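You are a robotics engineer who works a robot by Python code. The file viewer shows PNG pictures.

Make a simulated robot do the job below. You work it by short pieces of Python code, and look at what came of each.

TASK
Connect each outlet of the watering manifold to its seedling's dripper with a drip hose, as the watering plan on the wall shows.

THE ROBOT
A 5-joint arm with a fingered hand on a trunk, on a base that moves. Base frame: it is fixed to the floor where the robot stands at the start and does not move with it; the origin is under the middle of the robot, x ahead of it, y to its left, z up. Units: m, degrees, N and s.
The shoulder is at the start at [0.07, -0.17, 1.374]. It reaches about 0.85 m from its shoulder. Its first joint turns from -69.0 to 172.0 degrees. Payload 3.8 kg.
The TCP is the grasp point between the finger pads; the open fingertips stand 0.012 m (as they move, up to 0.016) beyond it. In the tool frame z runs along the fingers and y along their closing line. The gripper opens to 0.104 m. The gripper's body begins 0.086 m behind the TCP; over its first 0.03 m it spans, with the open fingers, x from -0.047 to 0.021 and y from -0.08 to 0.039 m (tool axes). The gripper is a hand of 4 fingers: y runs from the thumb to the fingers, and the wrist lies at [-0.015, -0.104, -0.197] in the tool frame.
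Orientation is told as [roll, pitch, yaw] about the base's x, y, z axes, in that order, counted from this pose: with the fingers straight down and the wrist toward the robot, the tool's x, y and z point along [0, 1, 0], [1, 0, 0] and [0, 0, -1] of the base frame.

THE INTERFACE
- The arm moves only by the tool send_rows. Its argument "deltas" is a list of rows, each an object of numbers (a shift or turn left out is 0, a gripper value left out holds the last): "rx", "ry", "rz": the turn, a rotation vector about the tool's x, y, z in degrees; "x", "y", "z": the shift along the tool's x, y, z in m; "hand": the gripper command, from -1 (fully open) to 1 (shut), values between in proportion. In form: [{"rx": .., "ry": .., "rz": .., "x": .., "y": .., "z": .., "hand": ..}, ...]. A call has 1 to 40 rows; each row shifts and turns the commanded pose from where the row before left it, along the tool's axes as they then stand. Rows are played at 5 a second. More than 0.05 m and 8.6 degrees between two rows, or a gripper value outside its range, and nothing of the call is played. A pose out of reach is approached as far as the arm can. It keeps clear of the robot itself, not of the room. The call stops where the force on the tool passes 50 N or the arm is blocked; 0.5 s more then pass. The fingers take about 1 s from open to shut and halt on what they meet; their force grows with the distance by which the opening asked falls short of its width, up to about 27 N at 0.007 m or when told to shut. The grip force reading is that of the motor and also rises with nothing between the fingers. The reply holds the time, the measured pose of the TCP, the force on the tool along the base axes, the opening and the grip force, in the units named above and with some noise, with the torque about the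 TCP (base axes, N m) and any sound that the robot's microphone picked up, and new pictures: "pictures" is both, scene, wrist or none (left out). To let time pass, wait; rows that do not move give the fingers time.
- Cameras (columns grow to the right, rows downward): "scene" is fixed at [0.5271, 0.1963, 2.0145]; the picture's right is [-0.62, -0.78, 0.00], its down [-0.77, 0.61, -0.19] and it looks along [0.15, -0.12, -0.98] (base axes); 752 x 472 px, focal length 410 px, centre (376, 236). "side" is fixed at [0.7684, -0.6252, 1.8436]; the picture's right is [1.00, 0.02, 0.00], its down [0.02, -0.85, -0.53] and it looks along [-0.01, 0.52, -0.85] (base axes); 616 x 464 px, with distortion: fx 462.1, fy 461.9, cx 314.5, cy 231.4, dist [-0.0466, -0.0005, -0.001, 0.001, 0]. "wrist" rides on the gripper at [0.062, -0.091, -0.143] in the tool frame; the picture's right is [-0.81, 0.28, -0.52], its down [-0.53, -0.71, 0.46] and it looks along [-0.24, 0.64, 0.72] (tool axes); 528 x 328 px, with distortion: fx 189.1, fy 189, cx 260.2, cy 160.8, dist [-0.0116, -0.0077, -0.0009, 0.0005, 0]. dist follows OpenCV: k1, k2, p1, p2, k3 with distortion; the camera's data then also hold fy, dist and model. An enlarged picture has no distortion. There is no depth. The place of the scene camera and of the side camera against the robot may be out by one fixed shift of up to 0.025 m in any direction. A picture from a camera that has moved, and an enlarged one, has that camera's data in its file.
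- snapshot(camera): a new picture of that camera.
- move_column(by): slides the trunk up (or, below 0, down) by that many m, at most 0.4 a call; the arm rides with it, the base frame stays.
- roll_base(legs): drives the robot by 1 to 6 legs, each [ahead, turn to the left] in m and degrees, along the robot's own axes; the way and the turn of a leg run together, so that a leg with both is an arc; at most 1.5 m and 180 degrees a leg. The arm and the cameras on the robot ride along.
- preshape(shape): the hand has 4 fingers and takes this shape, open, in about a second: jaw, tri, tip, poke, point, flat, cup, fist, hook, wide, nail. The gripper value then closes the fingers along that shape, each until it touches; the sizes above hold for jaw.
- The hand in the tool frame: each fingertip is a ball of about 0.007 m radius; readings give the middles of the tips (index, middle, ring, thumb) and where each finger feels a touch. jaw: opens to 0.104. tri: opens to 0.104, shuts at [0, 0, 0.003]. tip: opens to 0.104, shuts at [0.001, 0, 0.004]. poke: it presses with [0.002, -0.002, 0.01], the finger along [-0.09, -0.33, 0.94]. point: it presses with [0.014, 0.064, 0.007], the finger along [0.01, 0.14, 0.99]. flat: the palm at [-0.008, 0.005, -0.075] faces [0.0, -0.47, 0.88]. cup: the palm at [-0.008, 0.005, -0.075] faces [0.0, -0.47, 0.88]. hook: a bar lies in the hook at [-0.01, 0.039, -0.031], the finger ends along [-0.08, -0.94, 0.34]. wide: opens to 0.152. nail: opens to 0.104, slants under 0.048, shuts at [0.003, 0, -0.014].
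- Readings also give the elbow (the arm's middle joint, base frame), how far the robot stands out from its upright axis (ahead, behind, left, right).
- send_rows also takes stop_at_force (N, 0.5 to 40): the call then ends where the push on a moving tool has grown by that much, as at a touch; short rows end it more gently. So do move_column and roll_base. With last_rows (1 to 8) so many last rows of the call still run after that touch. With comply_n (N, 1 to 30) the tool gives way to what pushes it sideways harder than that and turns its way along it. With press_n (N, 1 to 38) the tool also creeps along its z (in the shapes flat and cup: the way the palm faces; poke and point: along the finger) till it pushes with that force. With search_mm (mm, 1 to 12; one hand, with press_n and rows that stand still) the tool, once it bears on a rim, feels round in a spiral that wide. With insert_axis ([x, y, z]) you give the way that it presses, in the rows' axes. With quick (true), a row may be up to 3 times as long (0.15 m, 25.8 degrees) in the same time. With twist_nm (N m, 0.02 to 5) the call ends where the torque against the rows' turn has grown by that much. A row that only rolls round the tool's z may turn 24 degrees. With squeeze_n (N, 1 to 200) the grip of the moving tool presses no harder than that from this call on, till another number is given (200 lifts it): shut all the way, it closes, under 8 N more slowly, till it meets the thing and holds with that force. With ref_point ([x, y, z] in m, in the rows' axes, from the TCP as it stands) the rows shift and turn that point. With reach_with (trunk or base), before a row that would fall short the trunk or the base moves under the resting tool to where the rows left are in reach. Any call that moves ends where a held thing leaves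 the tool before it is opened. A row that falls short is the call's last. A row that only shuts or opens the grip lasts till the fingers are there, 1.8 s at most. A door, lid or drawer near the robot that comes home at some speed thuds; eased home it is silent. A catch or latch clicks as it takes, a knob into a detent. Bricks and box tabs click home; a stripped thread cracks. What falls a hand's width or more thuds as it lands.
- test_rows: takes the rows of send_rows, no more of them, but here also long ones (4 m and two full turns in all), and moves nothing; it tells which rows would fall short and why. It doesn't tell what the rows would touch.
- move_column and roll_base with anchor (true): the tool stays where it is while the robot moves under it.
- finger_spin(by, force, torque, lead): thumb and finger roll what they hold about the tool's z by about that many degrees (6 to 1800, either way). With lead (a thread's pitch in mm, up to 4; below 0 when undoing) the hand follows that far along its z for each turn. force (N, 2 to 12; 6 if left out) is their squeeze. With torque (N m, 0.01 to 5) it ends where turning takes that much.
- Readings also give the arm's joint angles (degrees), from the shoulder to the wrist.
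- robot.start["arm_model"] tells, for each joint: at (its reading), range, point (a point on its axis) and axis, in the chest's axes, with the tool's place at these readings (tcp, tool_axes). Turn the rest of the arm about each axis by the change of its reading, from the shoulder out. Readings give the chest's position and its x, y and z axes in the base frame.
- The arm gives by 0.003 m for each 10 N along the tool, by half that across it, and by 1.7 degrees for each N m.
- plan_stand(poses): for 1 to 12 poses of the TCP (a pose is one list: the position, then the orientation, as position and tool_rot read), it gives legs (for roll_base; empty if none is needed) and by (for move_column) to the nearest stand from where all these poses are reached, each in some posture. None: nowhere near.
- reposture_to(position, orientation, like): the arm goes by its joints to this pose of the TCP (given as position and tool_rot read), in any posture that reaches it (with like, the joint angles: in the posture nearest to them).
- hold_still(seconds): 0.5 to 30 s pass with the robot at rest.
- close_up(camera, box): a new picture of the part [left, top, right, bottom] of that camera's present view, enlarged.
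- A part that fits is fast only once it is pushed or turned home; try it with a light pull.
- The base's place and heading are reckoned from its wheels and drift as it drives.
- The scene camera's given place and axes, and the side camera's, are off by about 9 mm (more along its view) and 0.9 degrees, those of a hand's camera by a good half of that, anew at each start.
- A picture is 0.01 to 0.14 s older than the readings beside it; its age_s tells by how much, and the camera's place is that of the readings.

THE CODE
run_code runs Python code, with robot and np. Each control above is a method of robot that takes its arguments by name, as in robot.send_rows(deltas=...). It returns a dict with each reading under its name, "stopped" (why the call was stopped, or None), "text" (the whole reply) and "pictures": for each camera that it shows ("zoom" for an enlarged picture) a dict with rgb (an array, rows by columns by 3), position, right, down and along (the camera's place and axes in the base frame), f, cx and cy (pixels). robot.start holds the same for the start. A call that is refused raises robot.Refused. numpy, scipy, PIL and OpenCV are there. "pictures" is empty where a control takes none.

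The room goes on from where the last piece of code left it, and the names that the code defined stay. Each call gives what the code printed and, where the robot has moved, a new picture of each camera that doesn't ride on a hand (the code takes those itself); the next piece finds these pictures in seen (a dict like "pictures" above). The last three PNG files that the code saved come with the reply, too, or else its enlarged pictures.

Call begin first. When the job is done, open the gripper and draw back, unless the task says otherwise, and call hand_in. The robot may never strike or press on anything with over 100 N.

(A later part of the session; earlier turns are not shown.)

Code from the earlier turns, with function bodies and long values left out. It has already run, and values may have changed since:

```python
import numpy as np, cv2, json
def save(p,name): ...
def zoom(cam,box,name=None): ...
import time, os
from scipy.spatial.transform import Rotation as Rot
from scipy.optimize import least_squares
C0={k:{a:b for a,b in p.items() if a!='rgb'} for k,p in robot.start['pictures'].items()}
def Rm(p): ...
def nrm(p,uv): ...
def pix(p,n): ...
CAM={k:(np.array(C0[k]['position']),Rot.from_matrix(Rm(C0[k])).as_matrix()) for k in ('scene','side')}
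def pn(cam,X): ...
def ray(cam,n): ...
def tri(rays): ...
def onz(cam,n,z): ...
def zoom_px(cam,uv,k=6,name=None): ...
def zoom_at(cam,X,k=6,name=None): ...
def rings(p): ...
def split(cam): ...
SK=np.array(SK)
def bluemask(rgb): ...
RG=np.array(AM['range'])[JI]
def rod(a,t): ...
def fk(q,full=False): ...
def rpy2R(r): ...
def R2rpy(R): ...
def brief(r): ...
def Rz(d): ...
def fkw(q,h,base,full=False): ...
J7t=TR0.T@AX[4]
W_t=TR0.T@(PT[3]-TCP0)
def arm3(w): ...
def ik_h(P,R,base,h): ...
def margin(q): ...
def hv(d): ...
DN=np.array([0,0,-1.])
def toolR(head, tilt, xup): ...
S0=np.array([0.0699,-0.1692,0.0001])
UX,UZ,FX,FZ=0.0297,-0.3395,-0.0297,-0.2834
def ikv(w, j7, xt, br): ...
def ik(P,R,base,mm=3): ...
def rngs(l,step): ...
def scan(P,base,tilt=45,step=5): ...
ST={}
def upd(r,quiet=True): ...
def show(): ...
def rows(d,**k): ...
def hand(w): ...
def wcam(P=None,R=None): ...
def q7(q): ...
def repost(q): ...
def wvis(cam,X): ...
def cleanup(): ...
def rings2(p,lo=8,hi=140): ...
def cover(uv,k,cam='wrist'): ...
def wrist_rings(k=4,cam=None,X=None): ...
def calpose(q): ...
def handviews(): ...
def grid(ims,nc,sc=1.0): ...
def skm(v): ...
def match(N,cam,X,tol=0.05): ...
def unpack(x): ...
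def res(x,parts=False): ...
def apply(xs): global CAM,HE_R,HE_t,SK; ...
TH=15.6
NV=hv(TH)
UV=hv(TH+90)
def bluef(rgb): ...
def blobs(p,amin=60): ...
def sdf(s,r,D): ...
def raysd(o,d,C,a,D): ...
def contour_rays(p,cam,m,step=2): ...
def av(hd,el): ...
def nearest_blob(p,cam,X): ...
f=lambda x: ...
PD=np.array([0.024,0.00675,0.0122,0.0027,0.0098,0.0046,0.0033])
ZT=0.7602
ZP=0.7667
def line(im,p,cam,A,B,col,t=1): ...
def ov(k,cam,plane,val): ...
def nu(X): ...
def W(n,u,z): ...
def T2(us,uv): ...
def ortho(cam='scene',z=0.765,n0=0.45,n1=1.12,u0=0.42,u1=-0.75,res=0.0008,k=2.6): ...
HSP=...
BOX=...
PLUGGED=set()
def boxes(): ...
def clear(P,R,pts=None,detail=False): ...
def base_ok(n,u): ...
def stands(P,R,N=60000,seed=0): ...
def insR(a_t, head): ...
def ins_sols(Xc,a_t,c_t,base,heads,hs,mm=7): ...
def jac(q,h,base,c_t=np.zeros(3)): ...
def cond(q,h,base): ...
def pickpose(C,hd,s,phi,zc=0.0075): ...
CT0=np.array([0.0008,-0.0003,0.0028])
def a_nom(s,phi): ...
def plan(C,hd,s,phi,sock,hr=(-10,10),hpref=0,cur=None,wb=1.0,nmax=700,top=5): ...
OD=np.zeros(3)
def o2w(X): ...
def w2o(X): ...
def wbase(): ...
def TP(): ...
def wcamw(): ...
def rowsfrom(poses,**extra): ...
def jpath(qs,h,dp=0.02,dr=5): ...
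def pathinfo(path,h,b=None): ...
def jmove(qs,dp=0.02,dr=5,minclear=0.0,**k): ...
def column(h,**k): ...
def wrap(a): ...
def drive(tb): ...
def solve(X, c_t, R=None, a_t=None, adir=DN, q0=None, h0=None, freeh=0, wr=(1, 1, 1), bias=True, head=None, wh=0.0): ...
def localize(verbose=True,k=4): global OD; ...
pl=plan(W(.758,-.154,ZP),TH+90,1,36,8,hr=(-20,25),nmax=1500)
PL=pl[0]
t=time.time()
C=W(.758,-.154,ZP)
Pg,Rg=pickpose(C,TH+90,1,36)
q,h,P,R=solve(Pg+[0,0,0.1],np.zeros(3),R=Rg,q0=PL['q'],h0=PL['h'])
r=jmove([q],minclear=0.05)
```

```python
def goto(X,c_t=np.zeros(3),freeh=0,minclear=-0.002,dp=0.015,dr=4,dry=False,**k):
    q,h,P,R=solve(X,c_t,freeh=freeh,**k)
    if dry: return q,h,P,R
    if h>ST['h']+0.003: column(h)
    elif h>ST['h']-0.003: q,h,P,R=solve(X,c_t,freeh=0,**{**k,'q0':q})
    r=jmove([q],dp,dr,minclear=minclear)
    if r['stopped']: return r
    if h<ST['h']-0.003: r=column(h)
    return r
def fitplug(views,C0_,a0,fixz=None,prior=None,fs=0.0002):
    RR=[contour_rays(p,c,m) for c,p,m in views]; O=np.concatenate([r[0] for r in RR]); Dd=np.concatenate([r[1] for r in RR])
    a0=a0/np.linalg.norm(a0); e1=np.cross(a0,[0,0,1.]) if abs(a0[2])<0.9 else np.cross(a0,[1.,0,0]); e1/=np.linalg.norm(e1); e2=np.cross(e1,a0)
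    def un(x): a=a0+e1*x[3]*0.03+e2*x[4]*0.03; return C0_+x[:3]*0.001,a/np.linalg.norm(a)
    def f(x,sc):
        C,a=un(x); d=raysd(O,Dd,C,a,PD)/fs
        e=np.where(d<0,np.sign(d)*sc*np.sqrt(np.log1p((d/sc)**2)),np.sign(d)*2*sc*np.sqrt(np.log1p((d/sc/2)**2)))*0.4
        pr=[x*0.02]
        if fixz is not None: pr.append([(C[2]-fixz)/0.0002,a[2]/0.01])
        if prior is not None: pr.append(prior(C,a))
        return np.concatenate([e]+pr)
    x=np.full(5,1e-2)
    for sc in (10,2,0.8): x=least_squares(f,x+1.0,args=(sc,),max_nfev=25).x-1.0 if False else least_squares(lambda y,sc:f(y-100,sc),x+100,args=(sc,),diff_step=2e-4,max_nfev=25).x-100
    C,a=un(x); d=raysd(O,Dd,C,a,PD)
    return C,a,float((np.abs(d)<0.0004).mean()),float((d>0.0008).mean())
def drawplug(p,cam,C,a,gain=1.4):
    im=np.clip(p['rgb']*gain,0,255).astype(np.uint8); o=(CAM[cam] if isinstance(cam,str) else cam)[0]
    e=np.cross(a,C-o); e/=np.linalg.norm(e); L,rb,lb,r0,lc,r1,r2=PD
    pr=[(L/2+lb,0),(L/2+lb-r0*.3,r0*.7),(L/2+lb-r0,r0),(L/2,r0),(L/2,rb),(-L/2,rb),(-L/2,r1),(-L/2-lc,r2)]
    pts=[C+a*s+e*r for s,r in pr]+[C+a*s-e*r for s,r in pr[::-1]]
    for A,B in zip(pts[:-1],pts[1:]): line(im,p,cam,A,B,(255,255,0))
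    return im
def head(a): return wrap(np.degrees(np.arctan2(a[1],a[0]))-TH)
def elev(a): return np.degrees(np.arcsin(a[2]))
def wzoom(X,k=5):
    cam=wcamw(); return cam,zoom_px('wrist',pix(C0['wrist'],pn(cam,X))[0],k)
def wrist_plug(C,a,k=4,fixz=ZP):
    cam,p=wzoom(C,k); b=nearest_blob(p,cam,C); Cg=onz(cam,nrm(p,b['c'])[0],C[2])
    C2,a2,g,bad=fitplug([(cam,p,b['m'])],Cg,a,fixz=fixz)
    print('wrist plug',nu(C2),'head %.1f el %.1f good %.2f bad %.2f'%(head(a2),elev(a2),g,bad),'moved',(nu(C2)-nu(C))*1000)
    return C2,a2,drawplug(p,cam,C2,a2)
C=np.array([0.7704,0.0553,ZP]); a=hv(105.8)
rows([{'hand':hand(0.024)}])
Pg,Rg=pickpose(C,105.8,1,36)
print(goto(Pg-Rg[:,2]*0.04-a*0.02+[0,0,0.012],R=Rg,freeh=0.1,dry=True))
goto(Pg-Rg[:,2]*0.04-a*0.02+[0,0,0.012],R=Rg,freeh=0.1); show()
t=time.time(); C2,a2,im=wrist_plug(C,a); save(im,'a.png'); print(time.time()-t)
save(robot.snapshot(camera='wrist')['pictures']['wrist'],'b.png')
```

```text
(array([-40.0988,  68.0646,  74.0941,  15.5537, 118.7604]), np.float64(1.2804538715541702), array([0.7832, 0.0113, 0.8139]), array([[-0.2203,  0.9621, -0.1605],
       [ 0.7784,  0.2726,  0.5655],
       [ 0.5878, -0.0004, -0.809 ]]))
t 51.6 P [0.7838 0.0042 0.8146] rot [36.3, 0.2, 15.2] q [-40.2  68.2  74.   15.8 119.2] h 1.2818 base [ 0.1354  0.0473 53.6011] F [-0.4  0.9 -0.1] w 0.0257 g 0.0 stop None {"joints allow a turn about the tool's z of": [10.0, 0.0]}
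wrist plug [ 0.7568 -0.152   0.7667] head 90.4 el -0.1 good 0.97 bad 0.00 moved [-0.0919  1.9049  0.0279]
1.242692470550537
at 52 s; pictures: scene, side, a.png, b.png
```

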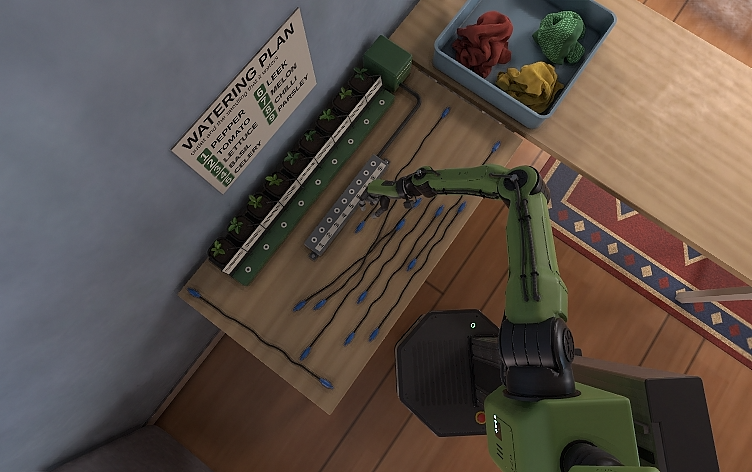

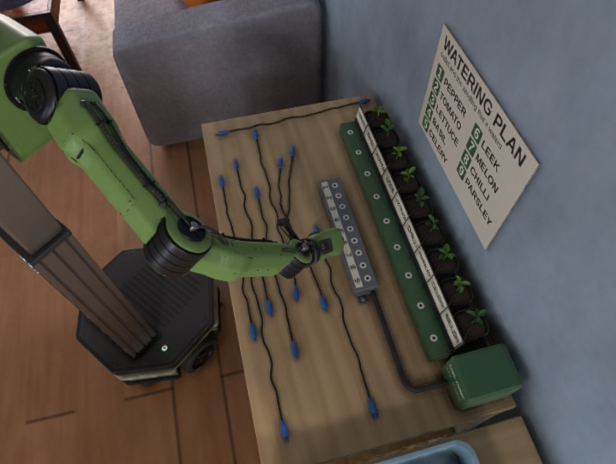

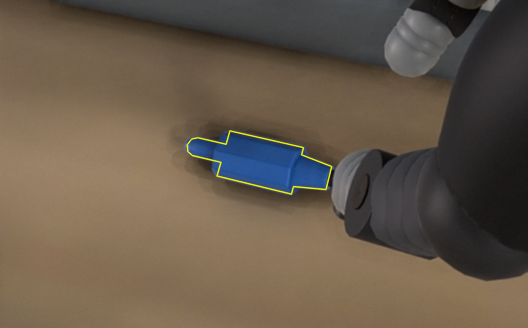

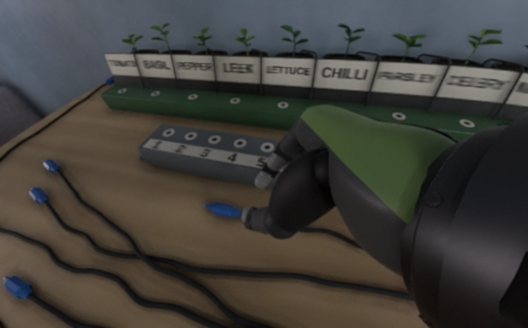

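```python
def tips(): 
    f=np.array(ST['r']['fingertips']); return f[0],f[3]
def lin(dw,step=0.004,n=None,**k):
    # straight shift in world axes, orientation kept
    P,R=TP(); d=R.T@np.array(dw,float); n=n or max(1,int(np.ceil(np.linalg.norm(d)/step)))
    return rows([dict(x=float(d[0]/n),y=float(d[1]/n),z=float(d[2]/n))]*n,**k)
Pg,Rg=pickpose(C2,TH+head(a2),1,36)
q,h,P,R=goto(Pg,R=Rg,freeh=0.1,dry=True); print(q,h)
goto(Pg+[0,0,0.02],R=Rg,freeh=0.1); show(); print((TP()[0]-Pg)*1000)
goto(Pg+[0,0,0.02],R=Rg); show(); print((TP()[0]-Pg)*1000)
r=upd(robot.move_column(by=-0.012,stop_at_force=3)); show(); print(nu(TP()[0]-Pg)*1000,tips())
cam,p=wzoom(C2,4); save(drawplug(p,cam,C2,a2),'a.png'); zoom_at('scene',C2,8,'b.png'); zoom_at('side',C2,8,'c.png')
```

```text
[-40.1692  69.9442  82.8489   6.8069 120.5739] 1.2248169737722039
t 53.8 P [0.7729 0.0465 0.7895] rot [35.9, 0.0, 15.2] q [-40.1  69.9  83.    6.6 120.5] h 1.2436 base [ 0.1364  0.048  53.6011] F [0.3 0.  0.3] w 0.0257 g 0.0 stop None {}
[ 0.008  -0.0776 19.9771]
t 54.1 P [0.7729 0.0464 0.7893] rot [35.9, 0.0, 15.2] q [-40.1  69.9  83.    6.5 120.5] h 1.2436 base [ 0.1367  0.048  53.6011] F [-0.2  0.4 -0.2] w 0.0257 g 0.1 stop None {"joints allow a turn about the tool's z of": [0.0, -10.0]}
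[ 0.0092 -0.1776 19.7771]
t 55.4 P [0.7716 0.0461 0.7758] rot [35.9, -0.1, 15.1] q [-40.   69.6  83.    6.5 120.2] h 1.2341 base [ 0.1374  0.0466 53.6011] F [-0.3  0.  -0.4] w 0.0257 g 0.1 stop None {}
[-1.3723 -0.1288  6.2771] (array([-0.0002,  0.0191,  0.0036]), array([ 0.0001, -0.0196,  0.003 ]))
at 55 s; pictures: scene, side, a.png, b.png, c.png
```

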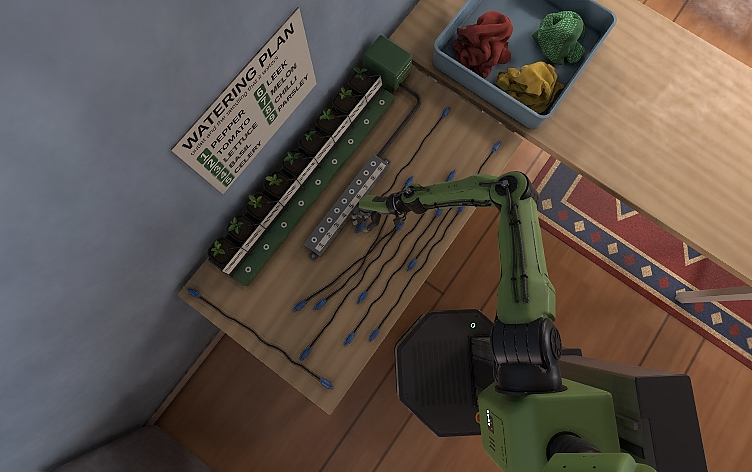

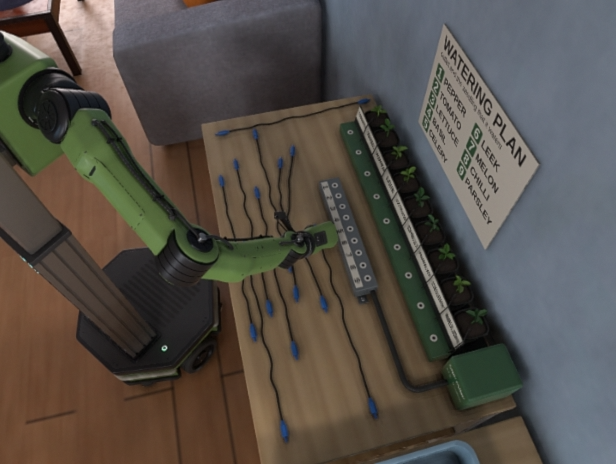

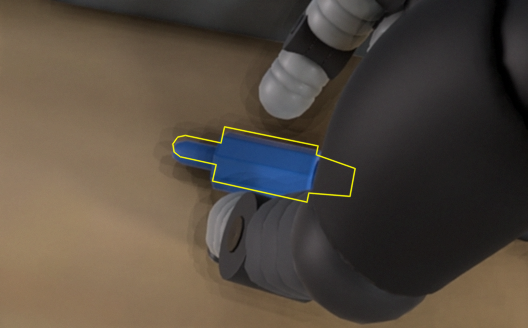

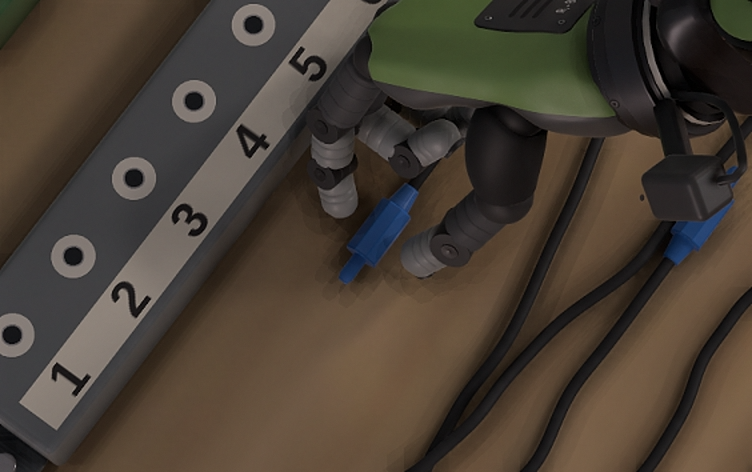

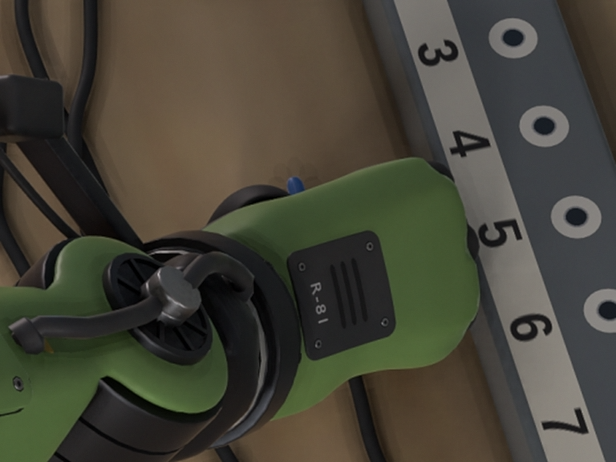

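```python
r=lin([0,0,-0.010],step=0.001,stop_at_force=2.5); show(); print(nu(TP()[0]-Pg)*1000,tips())
r=upd(robot.hold_still(seconds=0.5)); show(); print(nu(TP()[0]-Pg)*1000)
cam,p=wzoom(C2,4); save(drawplug(p,cam,C2,a2),'a.png'); zoom_at('scene',C2,8,'b.png')
```

```text
t 56.7 P [0.7712 0.0451 0.7747] rot [35.9, -0.1, 15.1] q [-40.   69.4  82.9   6.6 120. ] h 1.2313 base [ 0.1362  0.0469 53.6011] F [ 0.3  0.4 -0.3] w 0.0257 g 0.2 stop None {'out of reach, approached as far as the arm can': "row 6 (row 6: the arm can't take that pose from this posture; short by 0.003 m and 0.0 degrees)", "joints allow a turn about the tool's z of": [0.0, -10.0]}
[-2.0163 -0.9921  5.1771] (array([-0.0002,  0.0191,  0.0036]), array([ 0.0001, -0.0196,  0.003 ]))
t 57.2 P [0.7712 0.0451 0.7748] rot [35.9, -0.1, 15.1] q [-40.   69.4  82.9   6.6 120. ] h 1.2313 base [ 0.1362  0.0469 53.6011] F [ 0.   0.3 -0.3] w 0.0257 g 0.1 stop None {'mean force': [0.05, 0.37, 0.13]}
[-2.0163 -0.9921  5.2771]
at 57 s; pictures: scene, side, a.png, b.png
```

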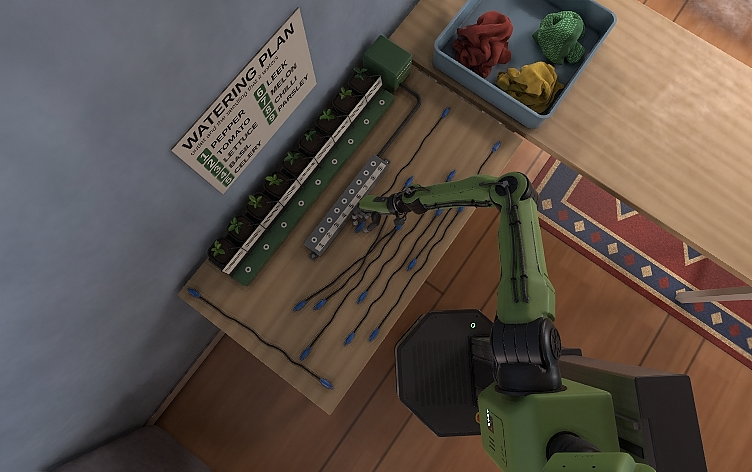

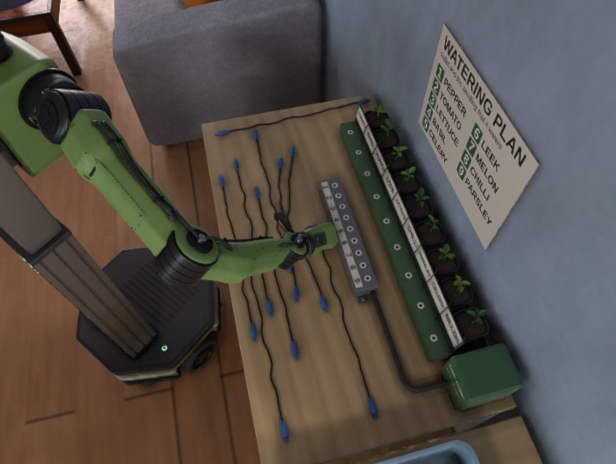

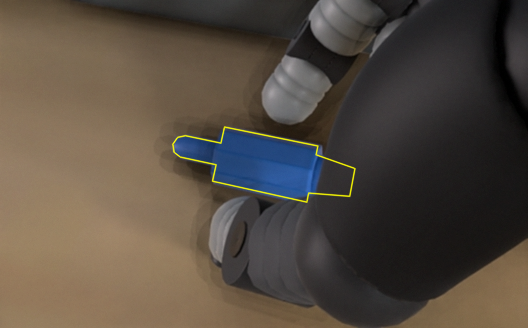

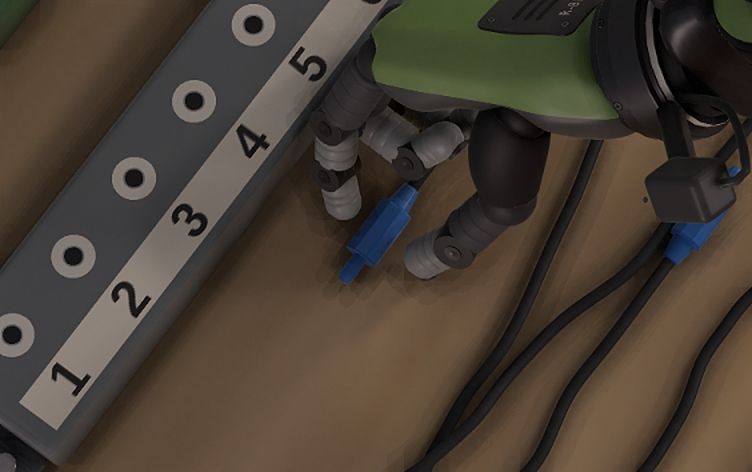

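```python
def still(s=0.5): return upd(robot.hold_still(seconds=s))
def mF(): return np.array(ST['r'].get('mean force',ST['F']))
goto(Pg+[0,0,0.005],R=Rg); still(); print(nu(TP()[0]-Pg)*1000)
r=upd(robot.move_column(by=-0.004,stop_at_force=2.5)); still(); show(); print(nu(TP()[0]-Pg)*1000)
r=upd(robot.move_column(by=-0.004,stop_at_force=2.5)); print(r['text'][-300:]); still(); show(); print(nu(TP()[0]-Pg)*1000,tips())
cam,p=wzoom(C2,4); save(drawplug(p,cam,C2,a2),'a.png'); zoom_at('scene',C2,8,'b.png')
```

```text
[0.7662 0.1294 5.2771]
t 59.2 P [0.7744 0.0452 0.7731] rot [35.8, -0.7, 15.2] q [-39.6  69.2  82.7   6.6 119.4] h 1.2284 base [ 0.1369  0.047  53.6011] F [-0.5  0.9  0.9] w 0.0245 g 0.1 stop the force on the tool changed by as much as was asked; the commanded pose is now the measured one {'touch': [None, None, None, [-0.0061, -0.0217, 0.012]]}
t 59.7 P [0.774  0.0455 0.7729] rot [35.8, -0.8, 15.2] q [-39.5  69.   82.8   6.4 119.3] h 1.2284 base [ 0.1367  0.0469 53.6011] F [0.4 0.4 1.1] w 0.0253 g 0.1 stop None {'mean force': [0.33, -0.72, 2.28], 'touch': [None, None, None, [-0.0051, -0.0209, 0.0119]]}
[ 0.7923 -1.3264  3.3771]
t 60.7 P [0.7742 0.0451 0.7727] rot [35.8, -0.8, 15.2] q [-39.5  69.   82.7   6.5 119.3] h 1.2284 base [ 0.1367  0.047  53.6011] F [-0.4  0.8  1.7] w 0.0268 g 0.1 stop the force on the tool changed by as much as was asked; the commanded pose is now the measured one {'touch': [None, None, None, [-0.005, -0.0223, 0.0115]]}
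 [0.1365, 0.043, 53.7]
stands out: [0.408, 0.272, 0.309, 0.603]
chest position: [0.1367, 0.047, 1.2284]
chest axes: [[0.5934, 0.8049, 0.0001], [-0.8049, 0.5934, 0.0002], [0.0001, -0.0002, 1.0]]
stopped: the force on the tool changed by as much as was asked; the commanded pose is now the measured one
t 61.2 P [0.7742 0.0452 0.7727] rot [35.9, -0.7, 15.1] q [-39.5  69.   82.7   6.5 119.2] h 1.2284 base [ 0.1366  0.047  53.6011] F [ 1.  -0.2  1.2] w 0.0268 g 0.1 stop None {'mean force': [0.42, -0.47, 1.66], 'touch': [None, None, None, [-0.0052, -0.0221, 0.0105]]}
[ 0.9084 -1.6678  3.1771] (array([-0.0002,  0.0191,  0.0036]), array([ 0.0002, -0.0206,  0.0022]))
at 61 s; pictures: scene, side, a.png, b.png
```

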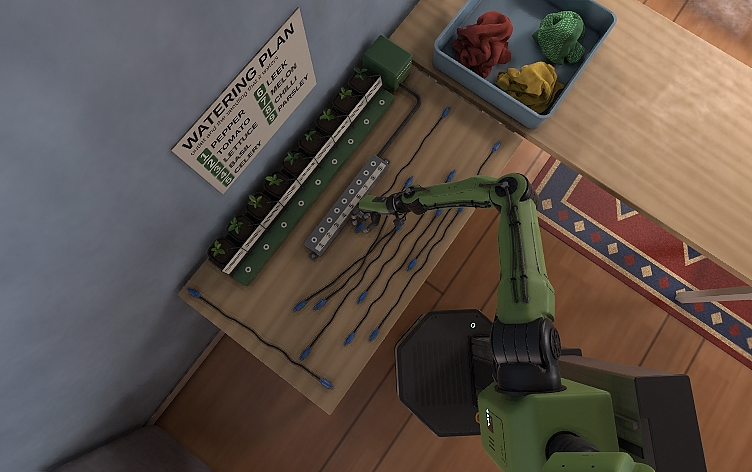

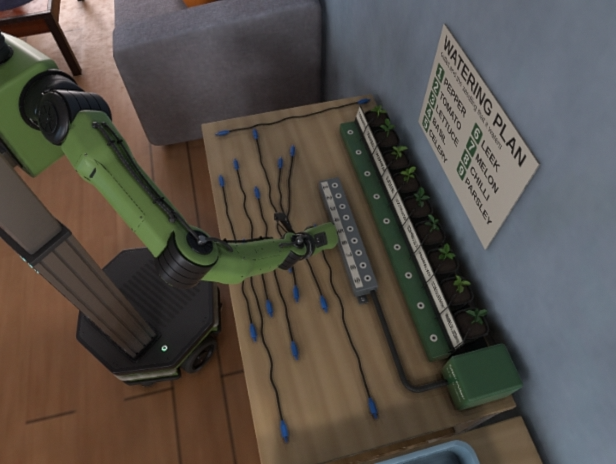

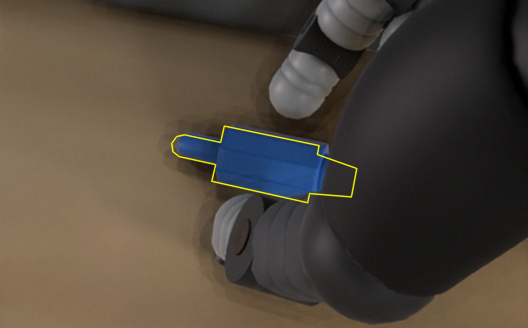

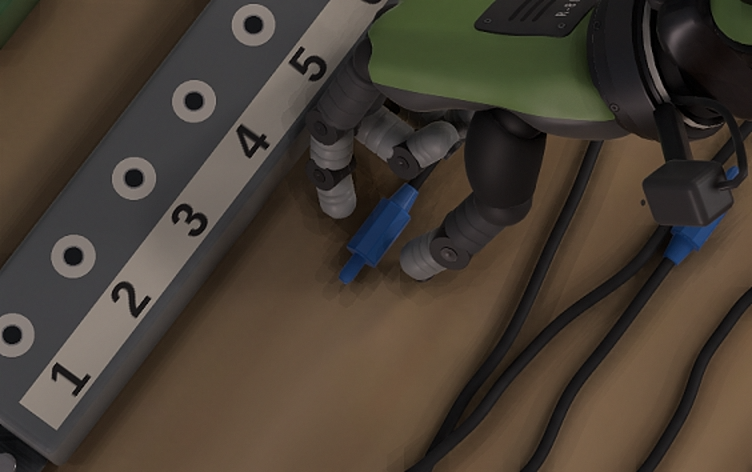

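```python
r=rows([{'hand':hand(0.016)},{'hand':1.0},{},{}],squeeze_n=12); show(); print(tips())
still(); show()
cam,p=wzoom(C2,5); save(drawplug(p,cam,C2,a2),'a.png'); zoom_at('scene',C2,10,'b.png')
```

```text
t 63.0 P [0.7747 0.0451 0.7728] rot [35.9, -0.9, 15.1] q [-39.4  68.9  82.6   6.5 119.1] h 1.2284 base [ 0.1365  0.0469 53.6011] F [-0.3 -0.6  2.7] w 0.0155 g 11.7 stop None {'mean force': [0.12, -0.25, 1.64], 'touch': [[0.0002, 0.0067, 0.005], None, None, [-0.0004, -0.0063, 0.0027]], "joints allow a turn about the tool's z of": [0.0, -10.0]}
(array([0.0019, 0.0101, 0.0031]), array([ 0.0009, -0.0118,  0.0022]))
t 63.5 P [0.7747 0.0451 0.7729] rot [35.9, -0.9, 15.1] q [-39.4  68.9  82.6   6.5 119.2] h 1.2284 base [ 0.1365  0.0469 53.6011] F [-0.3 -1.2  3.1] w 0.015 g 12.4 stop None {'mean force': [0.29, -0.98, 2.65], 'touch': [[0.0008, 0.0069, 0.0042], None, None, [0.0002, -0.0057, 0.0029]]}
at 64 s; pictures: scene, side, a.png, b.png
```

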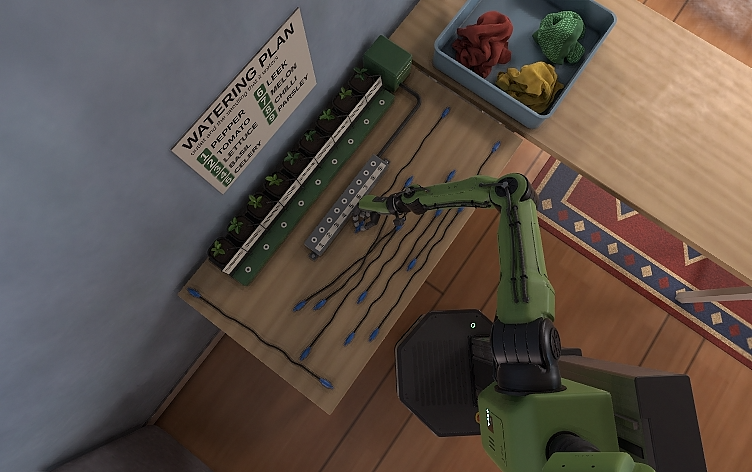

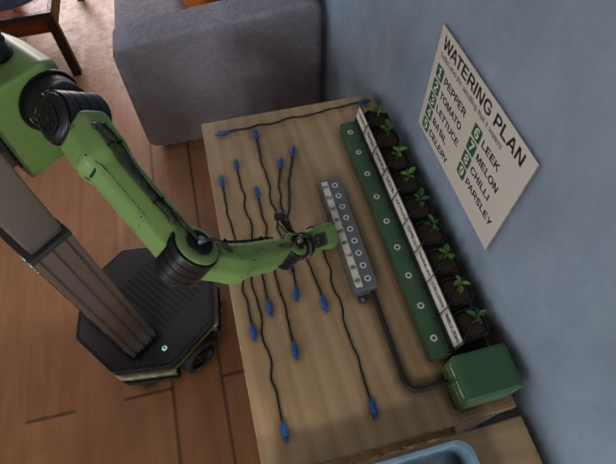

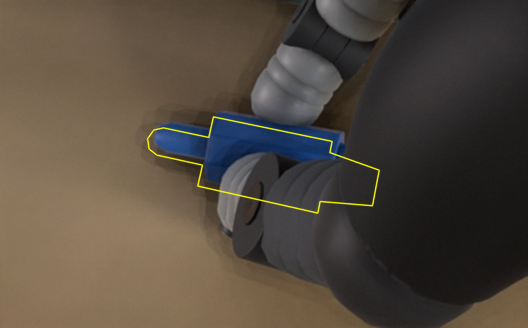

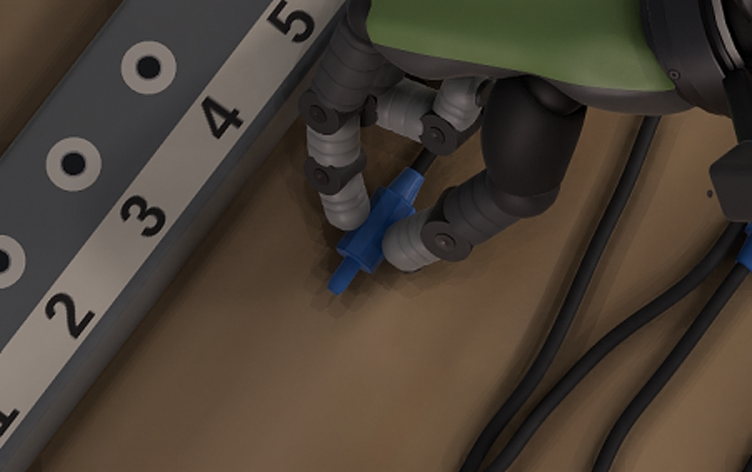

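```python
def blue_near(p,cam,C,a,tol=0.006):
    m=np.zeros(p['rgb'].shape[:2],bool)
    for b in blobs(p,25):
        yy,xx=np.nonzero(b['m']); sel=slice(None,None,max(1,len(xx)//40))
        o,R=CAM[cam] if isinstance(cam,str) else cam
        d=np.c_[nrm(p,np.c_[xx,yy][sel]),np.ones(len(xx[sel]))]@R; d/=np.linalg.norm(d,axis=1)[:,None]
        if np.median(raysd(np.tile(o,(len(d),1)),d,C,a,PD))<tol: m|=b['m']
    return m
G={}
def inhand(fixed=('scene','side'),name='a.png',k=5):
    P,R=TP(); C=P+R@G['c']; a=R@G['a']; views=[]; allv=[]
    cam,p=wzoom(C+a*0.004,k); m=blue_near(p,cam,C,a); allv.append((cam,p))
    if m.sum()<200: print('plug not seen in hand'); save(p,name); return None
    views.append((cam,p,m))
    for c in fixed:
        p=zoom_at(c,C,10); m=blue_near(p,c,C,a); allv.append((c,p))
        if m.sum()>500: views.append((c,p,m))
    def prior(C,a): ct=R.T@(C-P); at=R.T@a; return [ct[1]/0.0005,at[1]/0.05]
    # wrist-only fit in the tool frame, then the fixed views with a free shift
    C1,a1,g,bad=fitplug(views[:1],C,a,prior=prior)
    G['c'],G['a']=R.T@(C1-P),R.T@a1
    s='in hand c %s a %s theta %.1f good %.2f bad %.2f | world el %.1f head %.1f'%((G['c']*1000).round(1),G['a'].round(3),np.degrees(np.arctan2(G['a'][0],G['a'][2])),g,bad,elev(a1),head(a1))
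    if len(views)>1:
        C3,a3,g,bad=fitplug(views,C1,a1,prior=prior); s+='\n   all %d views: c %s a %s good %.2f bad %.2f'%(len(views),(R.T@(C3-P)*1000).round(1),(R.T@a3).round(3),g,bad)
    print(s); save(grid([drawplug(p,c,C1,a1) for c,p in allv],3,0.75),name); return C1,a1
P,R=TP(); G['c']=R.T@(C2-P); G['a']=R.T@a2; print(G)
column(ST['h']+0.05); still(); show()
inhand()
```

```text
{'c': array([-0.0002, -0.0018,  0.0074]), 'a': array([ 0.809 , -0.0043,  0.5878])}
t 64.7 P [0.7751 0.046  0.8002] rot [35.9, -0.7, 15.1] q [-39.4  69.1  82.7   6.4 119.3] h 1.2578 base [ 0.1372  0.0466 53.6011] F [ 0.2 -0.5 -0.7] w 0.0021 g 0.0 stop the held thing left the tool; the commanded pose is now the measured one {}
t 65.2 P [0.7739 0.0457 0.8005] rot [35.8, -0.7, 15.0] q [-39.5  69.   82.7   6.5 119.2] h 1.2582 base [ 0.1371  0.0478 53.6011] F [-0.9 -0.7 -0.9] w 0.0001 g 12.2 stop None {'mean force': [0.42, 0.21, 0.15]}
plug not seen in hand
at 65 s; pictures: scene, side, a.png
```

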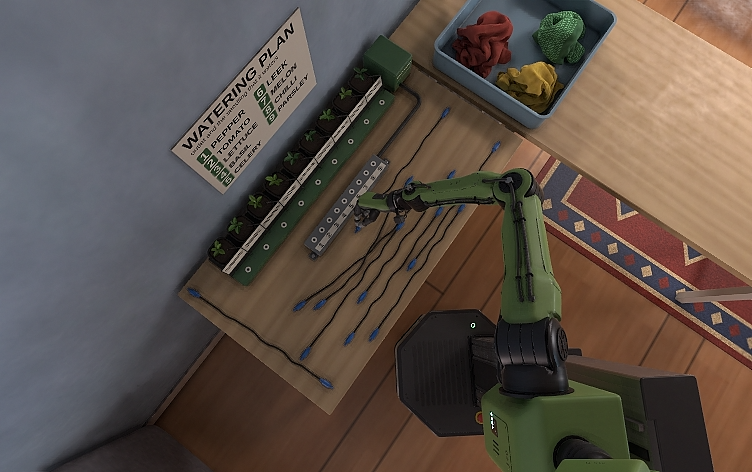

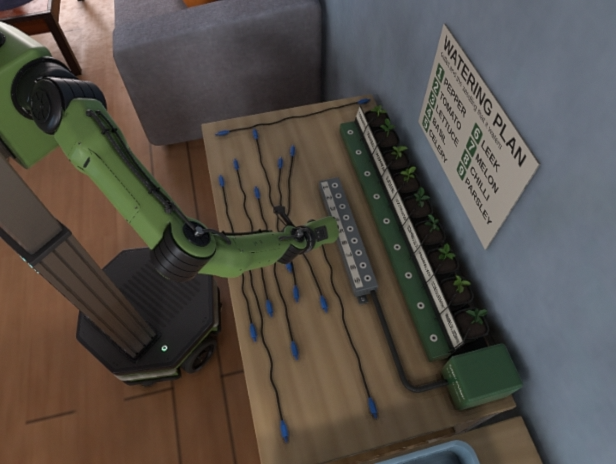

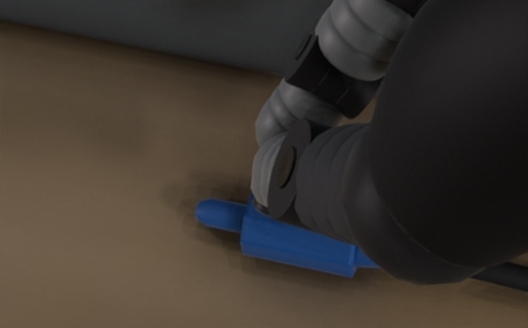

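```python
column(ST['h']+0.02)
def avgtips(n=4):
    return np.mean([still()['fingertips'] for _ in range(n)],0)
ims=[]
for sh in ('tip','nail'):
    upd(robot.preshape(shape=sh))
    for w in (0.026,0.013):
        rows([{'hand':hand(w)},{},{}]); f=avgtips(3); print(sh,w,ST['w'],(f*1000).round(1).tolist())
        P,R=TP(); X=P+R@((f[0]+f[3])/2)
        cam,p=wzoom(X,6); ims.append(np.clip(p['rgb']*1.5,0,255).astype(np.uint8)); p=zoom_at('scene',X,14); ims.append(np.clip(p['rgb'][72:400,112:640]*1.8,0,255).astype(np.uint8))
save(grid(ims[0::2]+ims[1::2],4,0.8),'a.png'); show()
```

```text
tip 0.026 0.0223 [[-0.4, 20.2, 4.2], [-9.2, -2.7, -46.7], [-24.6, -7.4, -56.8], [-0.3, -20.6, 3.0]]
tip 0.013 0.0114 [[1.4, 13.4, 3.6], [-9.4, -4.1, -46.5], [-24.6, -7.4, -56.8], [0.0, -15.0, 3.2]]
nail 0.026 0.0263 [[1.6, 19.7, -14.4], [-9.4, -4.1, -46.5], [-24.6, -7.4, -56.8], [2.2, -22.1, -14.6]]
nail 0.013 0.0132 [[3.2, 14.3, -13.3], [-9.4, -4.1, -46.5], [-24.6, -7.4, -56.8], [1.8, -15.2, -15.5]]
t 81.1 P [0.7744 0.0459 0.8213] rot [35.8, -0.7, 15.1] q [-39.5  69.1  82.7   6.5 119.4] h 1.2777 base [ 0.1355  0.0466 53.6011] F [ 0.7  0.  -0.6] w 0.0132 g 0.1 stop None {'mean force': [0.0, 0.04, -0.08]}
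at 81 s; pictures: scene, side, a.png
```

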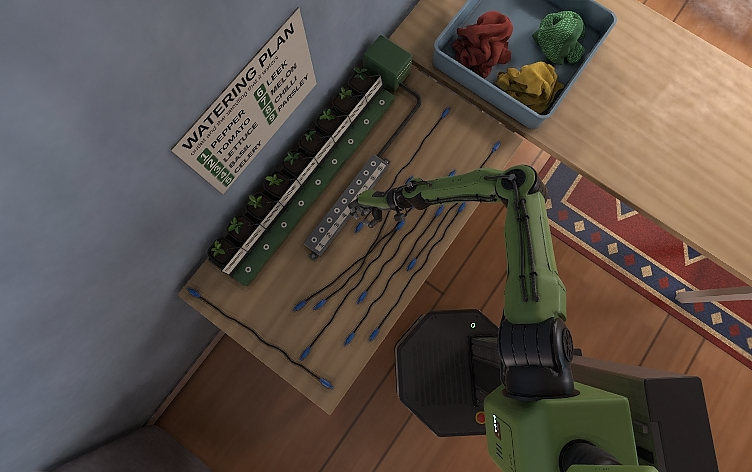

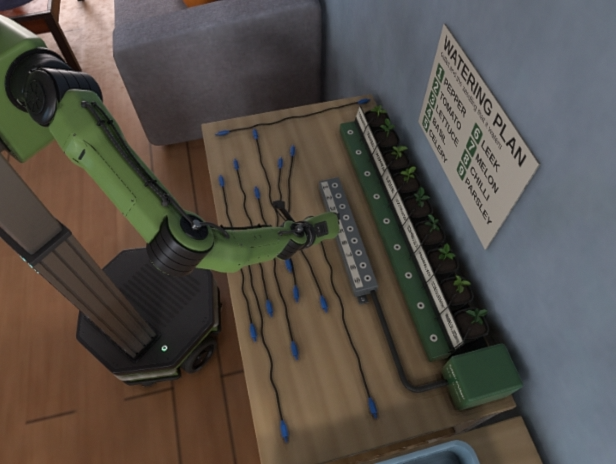

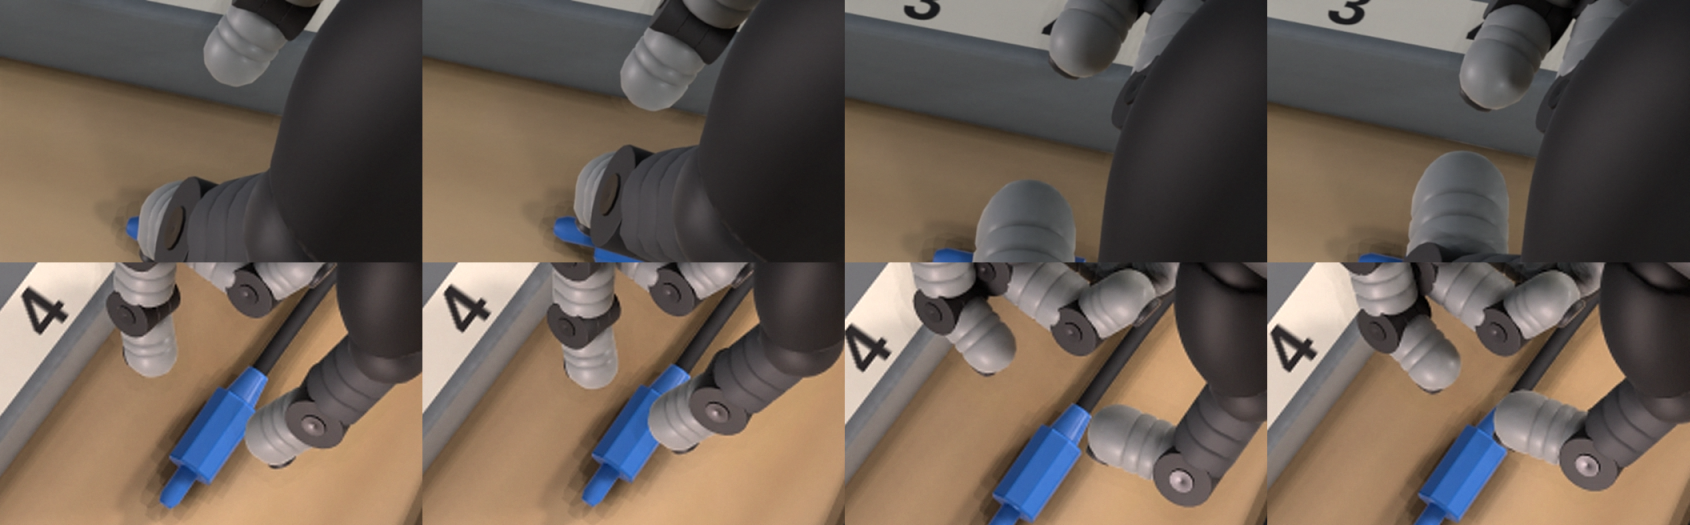

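```python
upd(robot.preshape(shape='tip')); rows([{'hand':hand(0.024)},{},{}])
Pg,Rg=pickpose(C2,TH+head(a2),1,36)
goto(Pg-Rg[:,2]*0.04-a2*0.02+[0,0,0.012],R=Rg,freeh=0.1); still()
C2,a2,im=wrist_plug(C2,a2)
Pg,Rg=pickpose(C2,TH+head(a2),1,36)
goto(Pg+[0,0,0.015],R=Rg,freeh=0.1); still(); goto(Pg+[0,0,0.015],R=Rg); still(); print(nu(TP()[0]-Pg)*1000)
def touches():
    t=ST['r'].get('touch'); P,R=TP()
    if t: print('touch',[None if x is None else ((np.array(x)*1000).round(1).tolist(),'z %.1f'%((P+R@np.array(x))[2]*1000-ZT*1000)) for x in t])
for f in (2.5,3,3):
    r=upd(robot.move_column(by=-0.016,stop_at_force=f)); still(); print(nu(TP()[0]-Pg)*1000,mF(),ST['r']['tool_rot'],tips()); touches()
zoom_at('scene',C2,10,'b.png')
```

```text
wrist plug [ 0.7588 -0.1508  0.7668] head 91.9 el -0.1 good 0.97 bad 0.00 moved [2.0005 1.2289 0.0254]
[ 2.5144  1.9139 15.9517]
t 90.6 P [0.7741 0.0493 0.7807] rot [35.9, -0.7, 16.2] q [-39.8  70.5  83.    7.1 120.1] h 1.2316 base [ 0.1342  0.0462 53.5965] F [-1.8  0.2  0.5] w 0.0242 g 0.1 stop the force on the tool changed by as much as was asked; the commanded pose is now the measured one {'touch': [None, [-0.0088, 0.0372, -0.0308], None, None]}
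[-0.1651  1.1788 11.2517] [-2.54 -0.32  0.58] [35.9, -0.7, 16.2] (array([-0.0003,  0.0181,  0.0039]), array([-0.0011, -0.0197,  0.0034]))
touch [None, ([-10.9, 37.6, -28.8], 'z 38.0'), None, None]
t 92.1 P [0.7751 0.0507 0.7784] rot [35.9, -1.1, 15.8] q [-39.3  69.7  83.1   6.6 119.4] h 1.2292 base [ 0.1356  0.0467 53.5965] F [-5.6 -0.7  0.3] w 0.0252 g 0.0 stop the force on the tool changed by as much as was asked; the commanded pose is now the measured one {'touch': [None, [-0.0095, 0.04, -0.0301], None, None]}
[1.1101 2.081  8.8517] [-4.89 -0.74 -0.43] [35.9, -1.1, 15.9] (array([-0.0003,  0.0181,  0.0039]), array([-0.0001, -0.0196,  0.0032]))
touch [None, ([-9.6, 39.0, -29.6], 'z 37.3'), None, None]
t 93.8 P [0.7748 0.0495 0.7731] rot [36.0, -1.4, 15.6] q [-39.   69.1  82.9   6.5 118.7] h 1.2264 base [ 0.1357  0.0471 53.6011] F [-4.6  0.5 -0.9] w 0.0253 g 0.1 stop the force on the tool changed by as much as was asked; the commanded pose is now the measured one {'touch': [None, [-0.0117, 0.0404, -0.0318], None, None]}
[0.5628 1.1919 3.6517] [-5.53 -0.9  -0.88] [36.0, -1.3, 15.6] (array([-0.0003,  0.0181,  0.0039]), array([-0.0001, -0.0196,  0.0032]))
touch [None, ([-10.8, 39.8, -32.3], 'z 33.7'), None, None]
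at 94 s; pictures: scene, side, b.png
```

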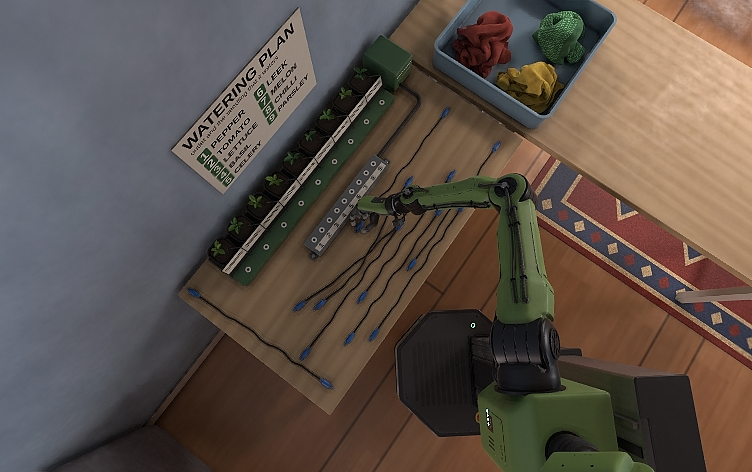

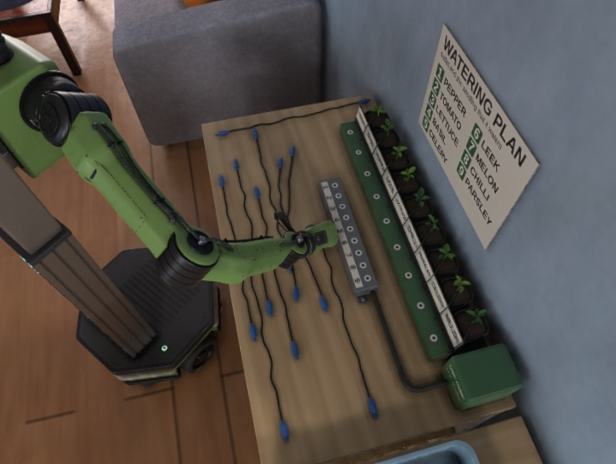

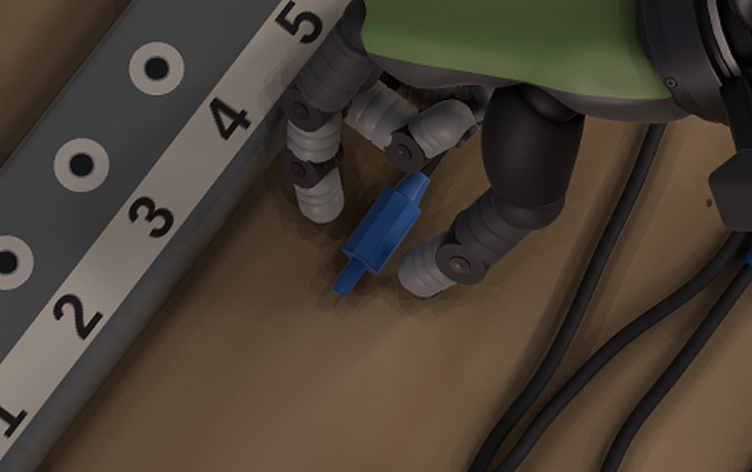

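```python
HSP[4]=[-0.011,0.030,-0.031,.010]; HSP[6]=[-0.03,0.029,-0.034,.0095]; BOX[3,0]=.799
goto(Pg+[0,0,0.005]-NV*0.0035,R=Rg); still(); print(nu(TP()[0]-Pg)*1000,mF()); touches()
for f in (2.5,3,3):
    r=upd(robot.move_column(by=-0.006,stop_at_force=f)); still(); print(nu(TP()[0]-Pg)*1000,mF(),ST['r']['tool_rot'],tips()); touches()
zoom_at('scene',C2,10,'b.png')
```

```text
[-3.8236 -0.1233  5.5517] [-0.27  0.61  0.37]
t 96.7 P [0.7717 0.0478 0.772 ] rot [35.8, -0.1, 17.0] q [-40.5  71.   83.    8.  120.4] h 1.2213 base [ 0.1355  0.0476 53.6011] F [-0.1  0.   1.9] w 0.0256 g 0.0 stop the force on the tool changed by as much as was asked; the commanded pose is now the measured one {'touch': [None, None, None, [-0.0049, -0.0208, 0.0108]]}
[-2.967   0.3729  2.4517] [-0.42  0.28  1.62] [35.8, -0.1, 17.0] (array([-0.0003,  0.0181,  0.0039]), array([ 0.0004, -0.0201,  0.003 ]))
touch [None, None, None, ([-4.5, -21.0, 10.5], 'z 0.6')]
t 98.1 P [0.7726 0.0487 0.7729] rot [35.8, -0.1, 17.0] q [-40.6  71.1  83.    8.  120.6] h 1.2226 base [ 0.136   0.047  53.6011] F [0.9 0.7 2.2] w 0.0237 g 0.1 stop the force on the tool changed by as much as was asked; the commanded pose is now the measured one {'touch': [None, None, None, [-0.0063, -0.0227, 0.0119]]}
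[-1.7947  0.8886  3.3517] [0.28 0.39 3.25] [35.9, -0.1, 16.9] (array([-0.0003,  0.0181,  0.0039]), array([-0.0001, -0.0193,  0.003 ]))
touch [None, None, None, ([-5.7, -21.3, 12.0], 'z -0.4')]
t 99.5 P [0.7731 0.0485 0.7726] rot [35.8, 0.0, 16.9] q [-40.7  71.5  82.9   8.1 120.9] h 1.2217 base [ 0.1355  0.0462 53.5931] F [ 0.7 -0.3  2.5] w 0.0262 g 0.0 stop the force on the tool changed by as much as was asked; the commanded pose is now the measured one {'touch': [None, None, None, [-0.0062, -0.0225, 0.0107]]}
[-1.4855  0.4957  3.0517] [ 0.3  -0.6   4.02] [35.8, 0.0, 16.9] (array([-0.0003,  0.0181,  0.0039]), array([ 0.0002, -0.0213,  0.0036]))
touch [None, None, None, ([-5.9, -22.3, 11.2], 'z -0.1')]
at 100 s; pictures: scene, side, b.png
```

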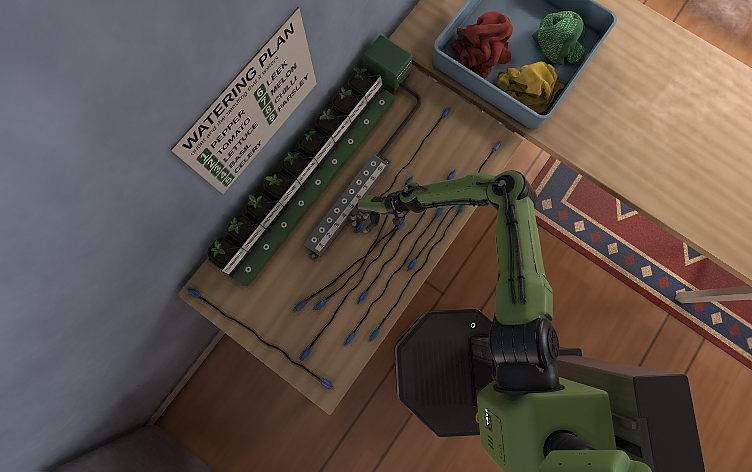

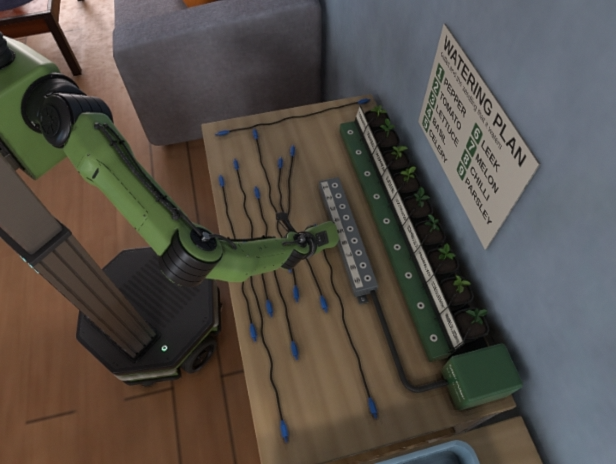

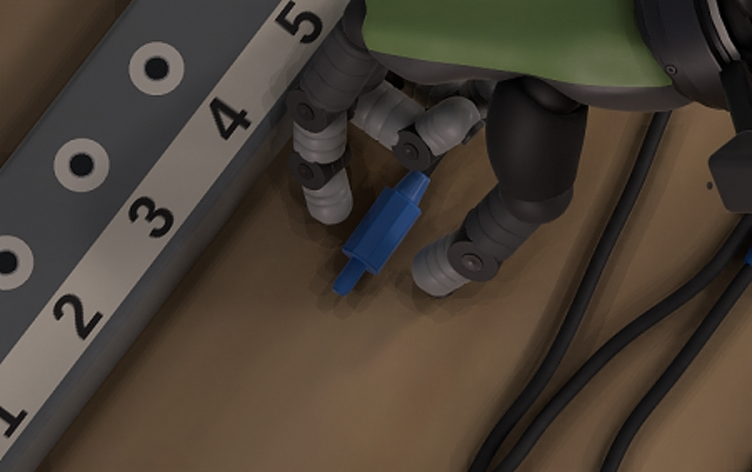

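```python
r=rows([{'hand':hand(0.016)},{'hand':1.0},{},{}],squeeze_n=4); show(); print(tips()); touches()
cam,p=wzoom(C2,5); ims=[drawplug(p,cam,C2,a2)]
P,R=TP(); goto(P-NV*0.012+[0,0,0.0005],R=Rg,dp=0.003); still(); show(); print(tips()); touches()
cam,p=wzoom(C2-NV*0.012,5); ims.append(p['rgb'])
r=upd(robot.move_column(by=0.01)); still(); show(); print(tips()); touches()
cam,p=wzoom(TP()[0],5); ims.append(p['rgb'])
save(grid(ims,3),'a.png'); zoom_at('scene',TP()[0],10,'b.png')
```

```text
t 102.0 P [0.7728 0.048  0.7711] rot [35.8, -0.1, 16.9] q [-40.6  71.3  82.9   8.1 120.6] h 1.2217 base [ 0.1359  0.0463 53.5965] F [ 0.2 -0.3  0.6] w 0.0149 g 2.8 stop None {'mean force': [-0.22, -0.23, 1.47], 'touch': [[0.0008, 0.0073, 0.0034], None, None, [-0.0016, -0.0075, 0.0047]], "joints allow a turn about the tool's z of": [0.0, 0.0]}
(array([0.0013, 0.0123, 0.0029]), array([ 0.0011, -0.0132,  0.0029]))
touch [([0.8, 7.3, 3.4], 'z 8.6'), None, None, ([-1.6, -7.5, 4.7], 'z 6.1')]
t 103.9 P [0.7611 0.0445 0.7717] rot [36.4, 2.2, 18.7] q [-42.8  72.6  83.3  10.1 122.3] h 1.2235 base [ 0.1366  0.0473 53.6011] F [ 0.  -0.2  0. ] w 0.0151 g 2.9 stop None {'mean force': [-0.07, -0.19, -0.24], 'touch': [[0.0007, 0.0067, 0.0029], None, None, [0.0007, -0.0065, 0.0032]]}
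(array([0.0013, 0.0123, 0.0029]), array([ 0.0012, -0.0126,  0.0016]))
touch [([0.7, 6.7, 2.9], 'z 9.3'), None, None, ([0.7, -6.5, 3.2], 'z 9.6')]
t 105.3 P [0.7611 0.0454 0.7821] rot [36.4, 2.3, 18.8] q [-42.9  72.8  83.4  10.1 122.4] h 1.2322 base [ 0.1361  0.0457 53.6011] F [1.1 0.  0.4] w 0.0151 g 3.4 stop None {'mean force': [-0.1, -0.38, -0.13], 'touch': [[0.0001, 0.0069, 0.0042], None, None, [0.0006, -0.0055, 0.003]]}
(array([0.0013, 0.0123, 0.0029]), array([ 0.0012, -0.0126,  0.0016]))
touch [([0.1, 6.9, 4.2], 'z 18.3'), None, None, ([0.6, -5.5, 3.0], 'z 20.1')]
at 105 s; pictures: scene, side, a.png, b.png
```

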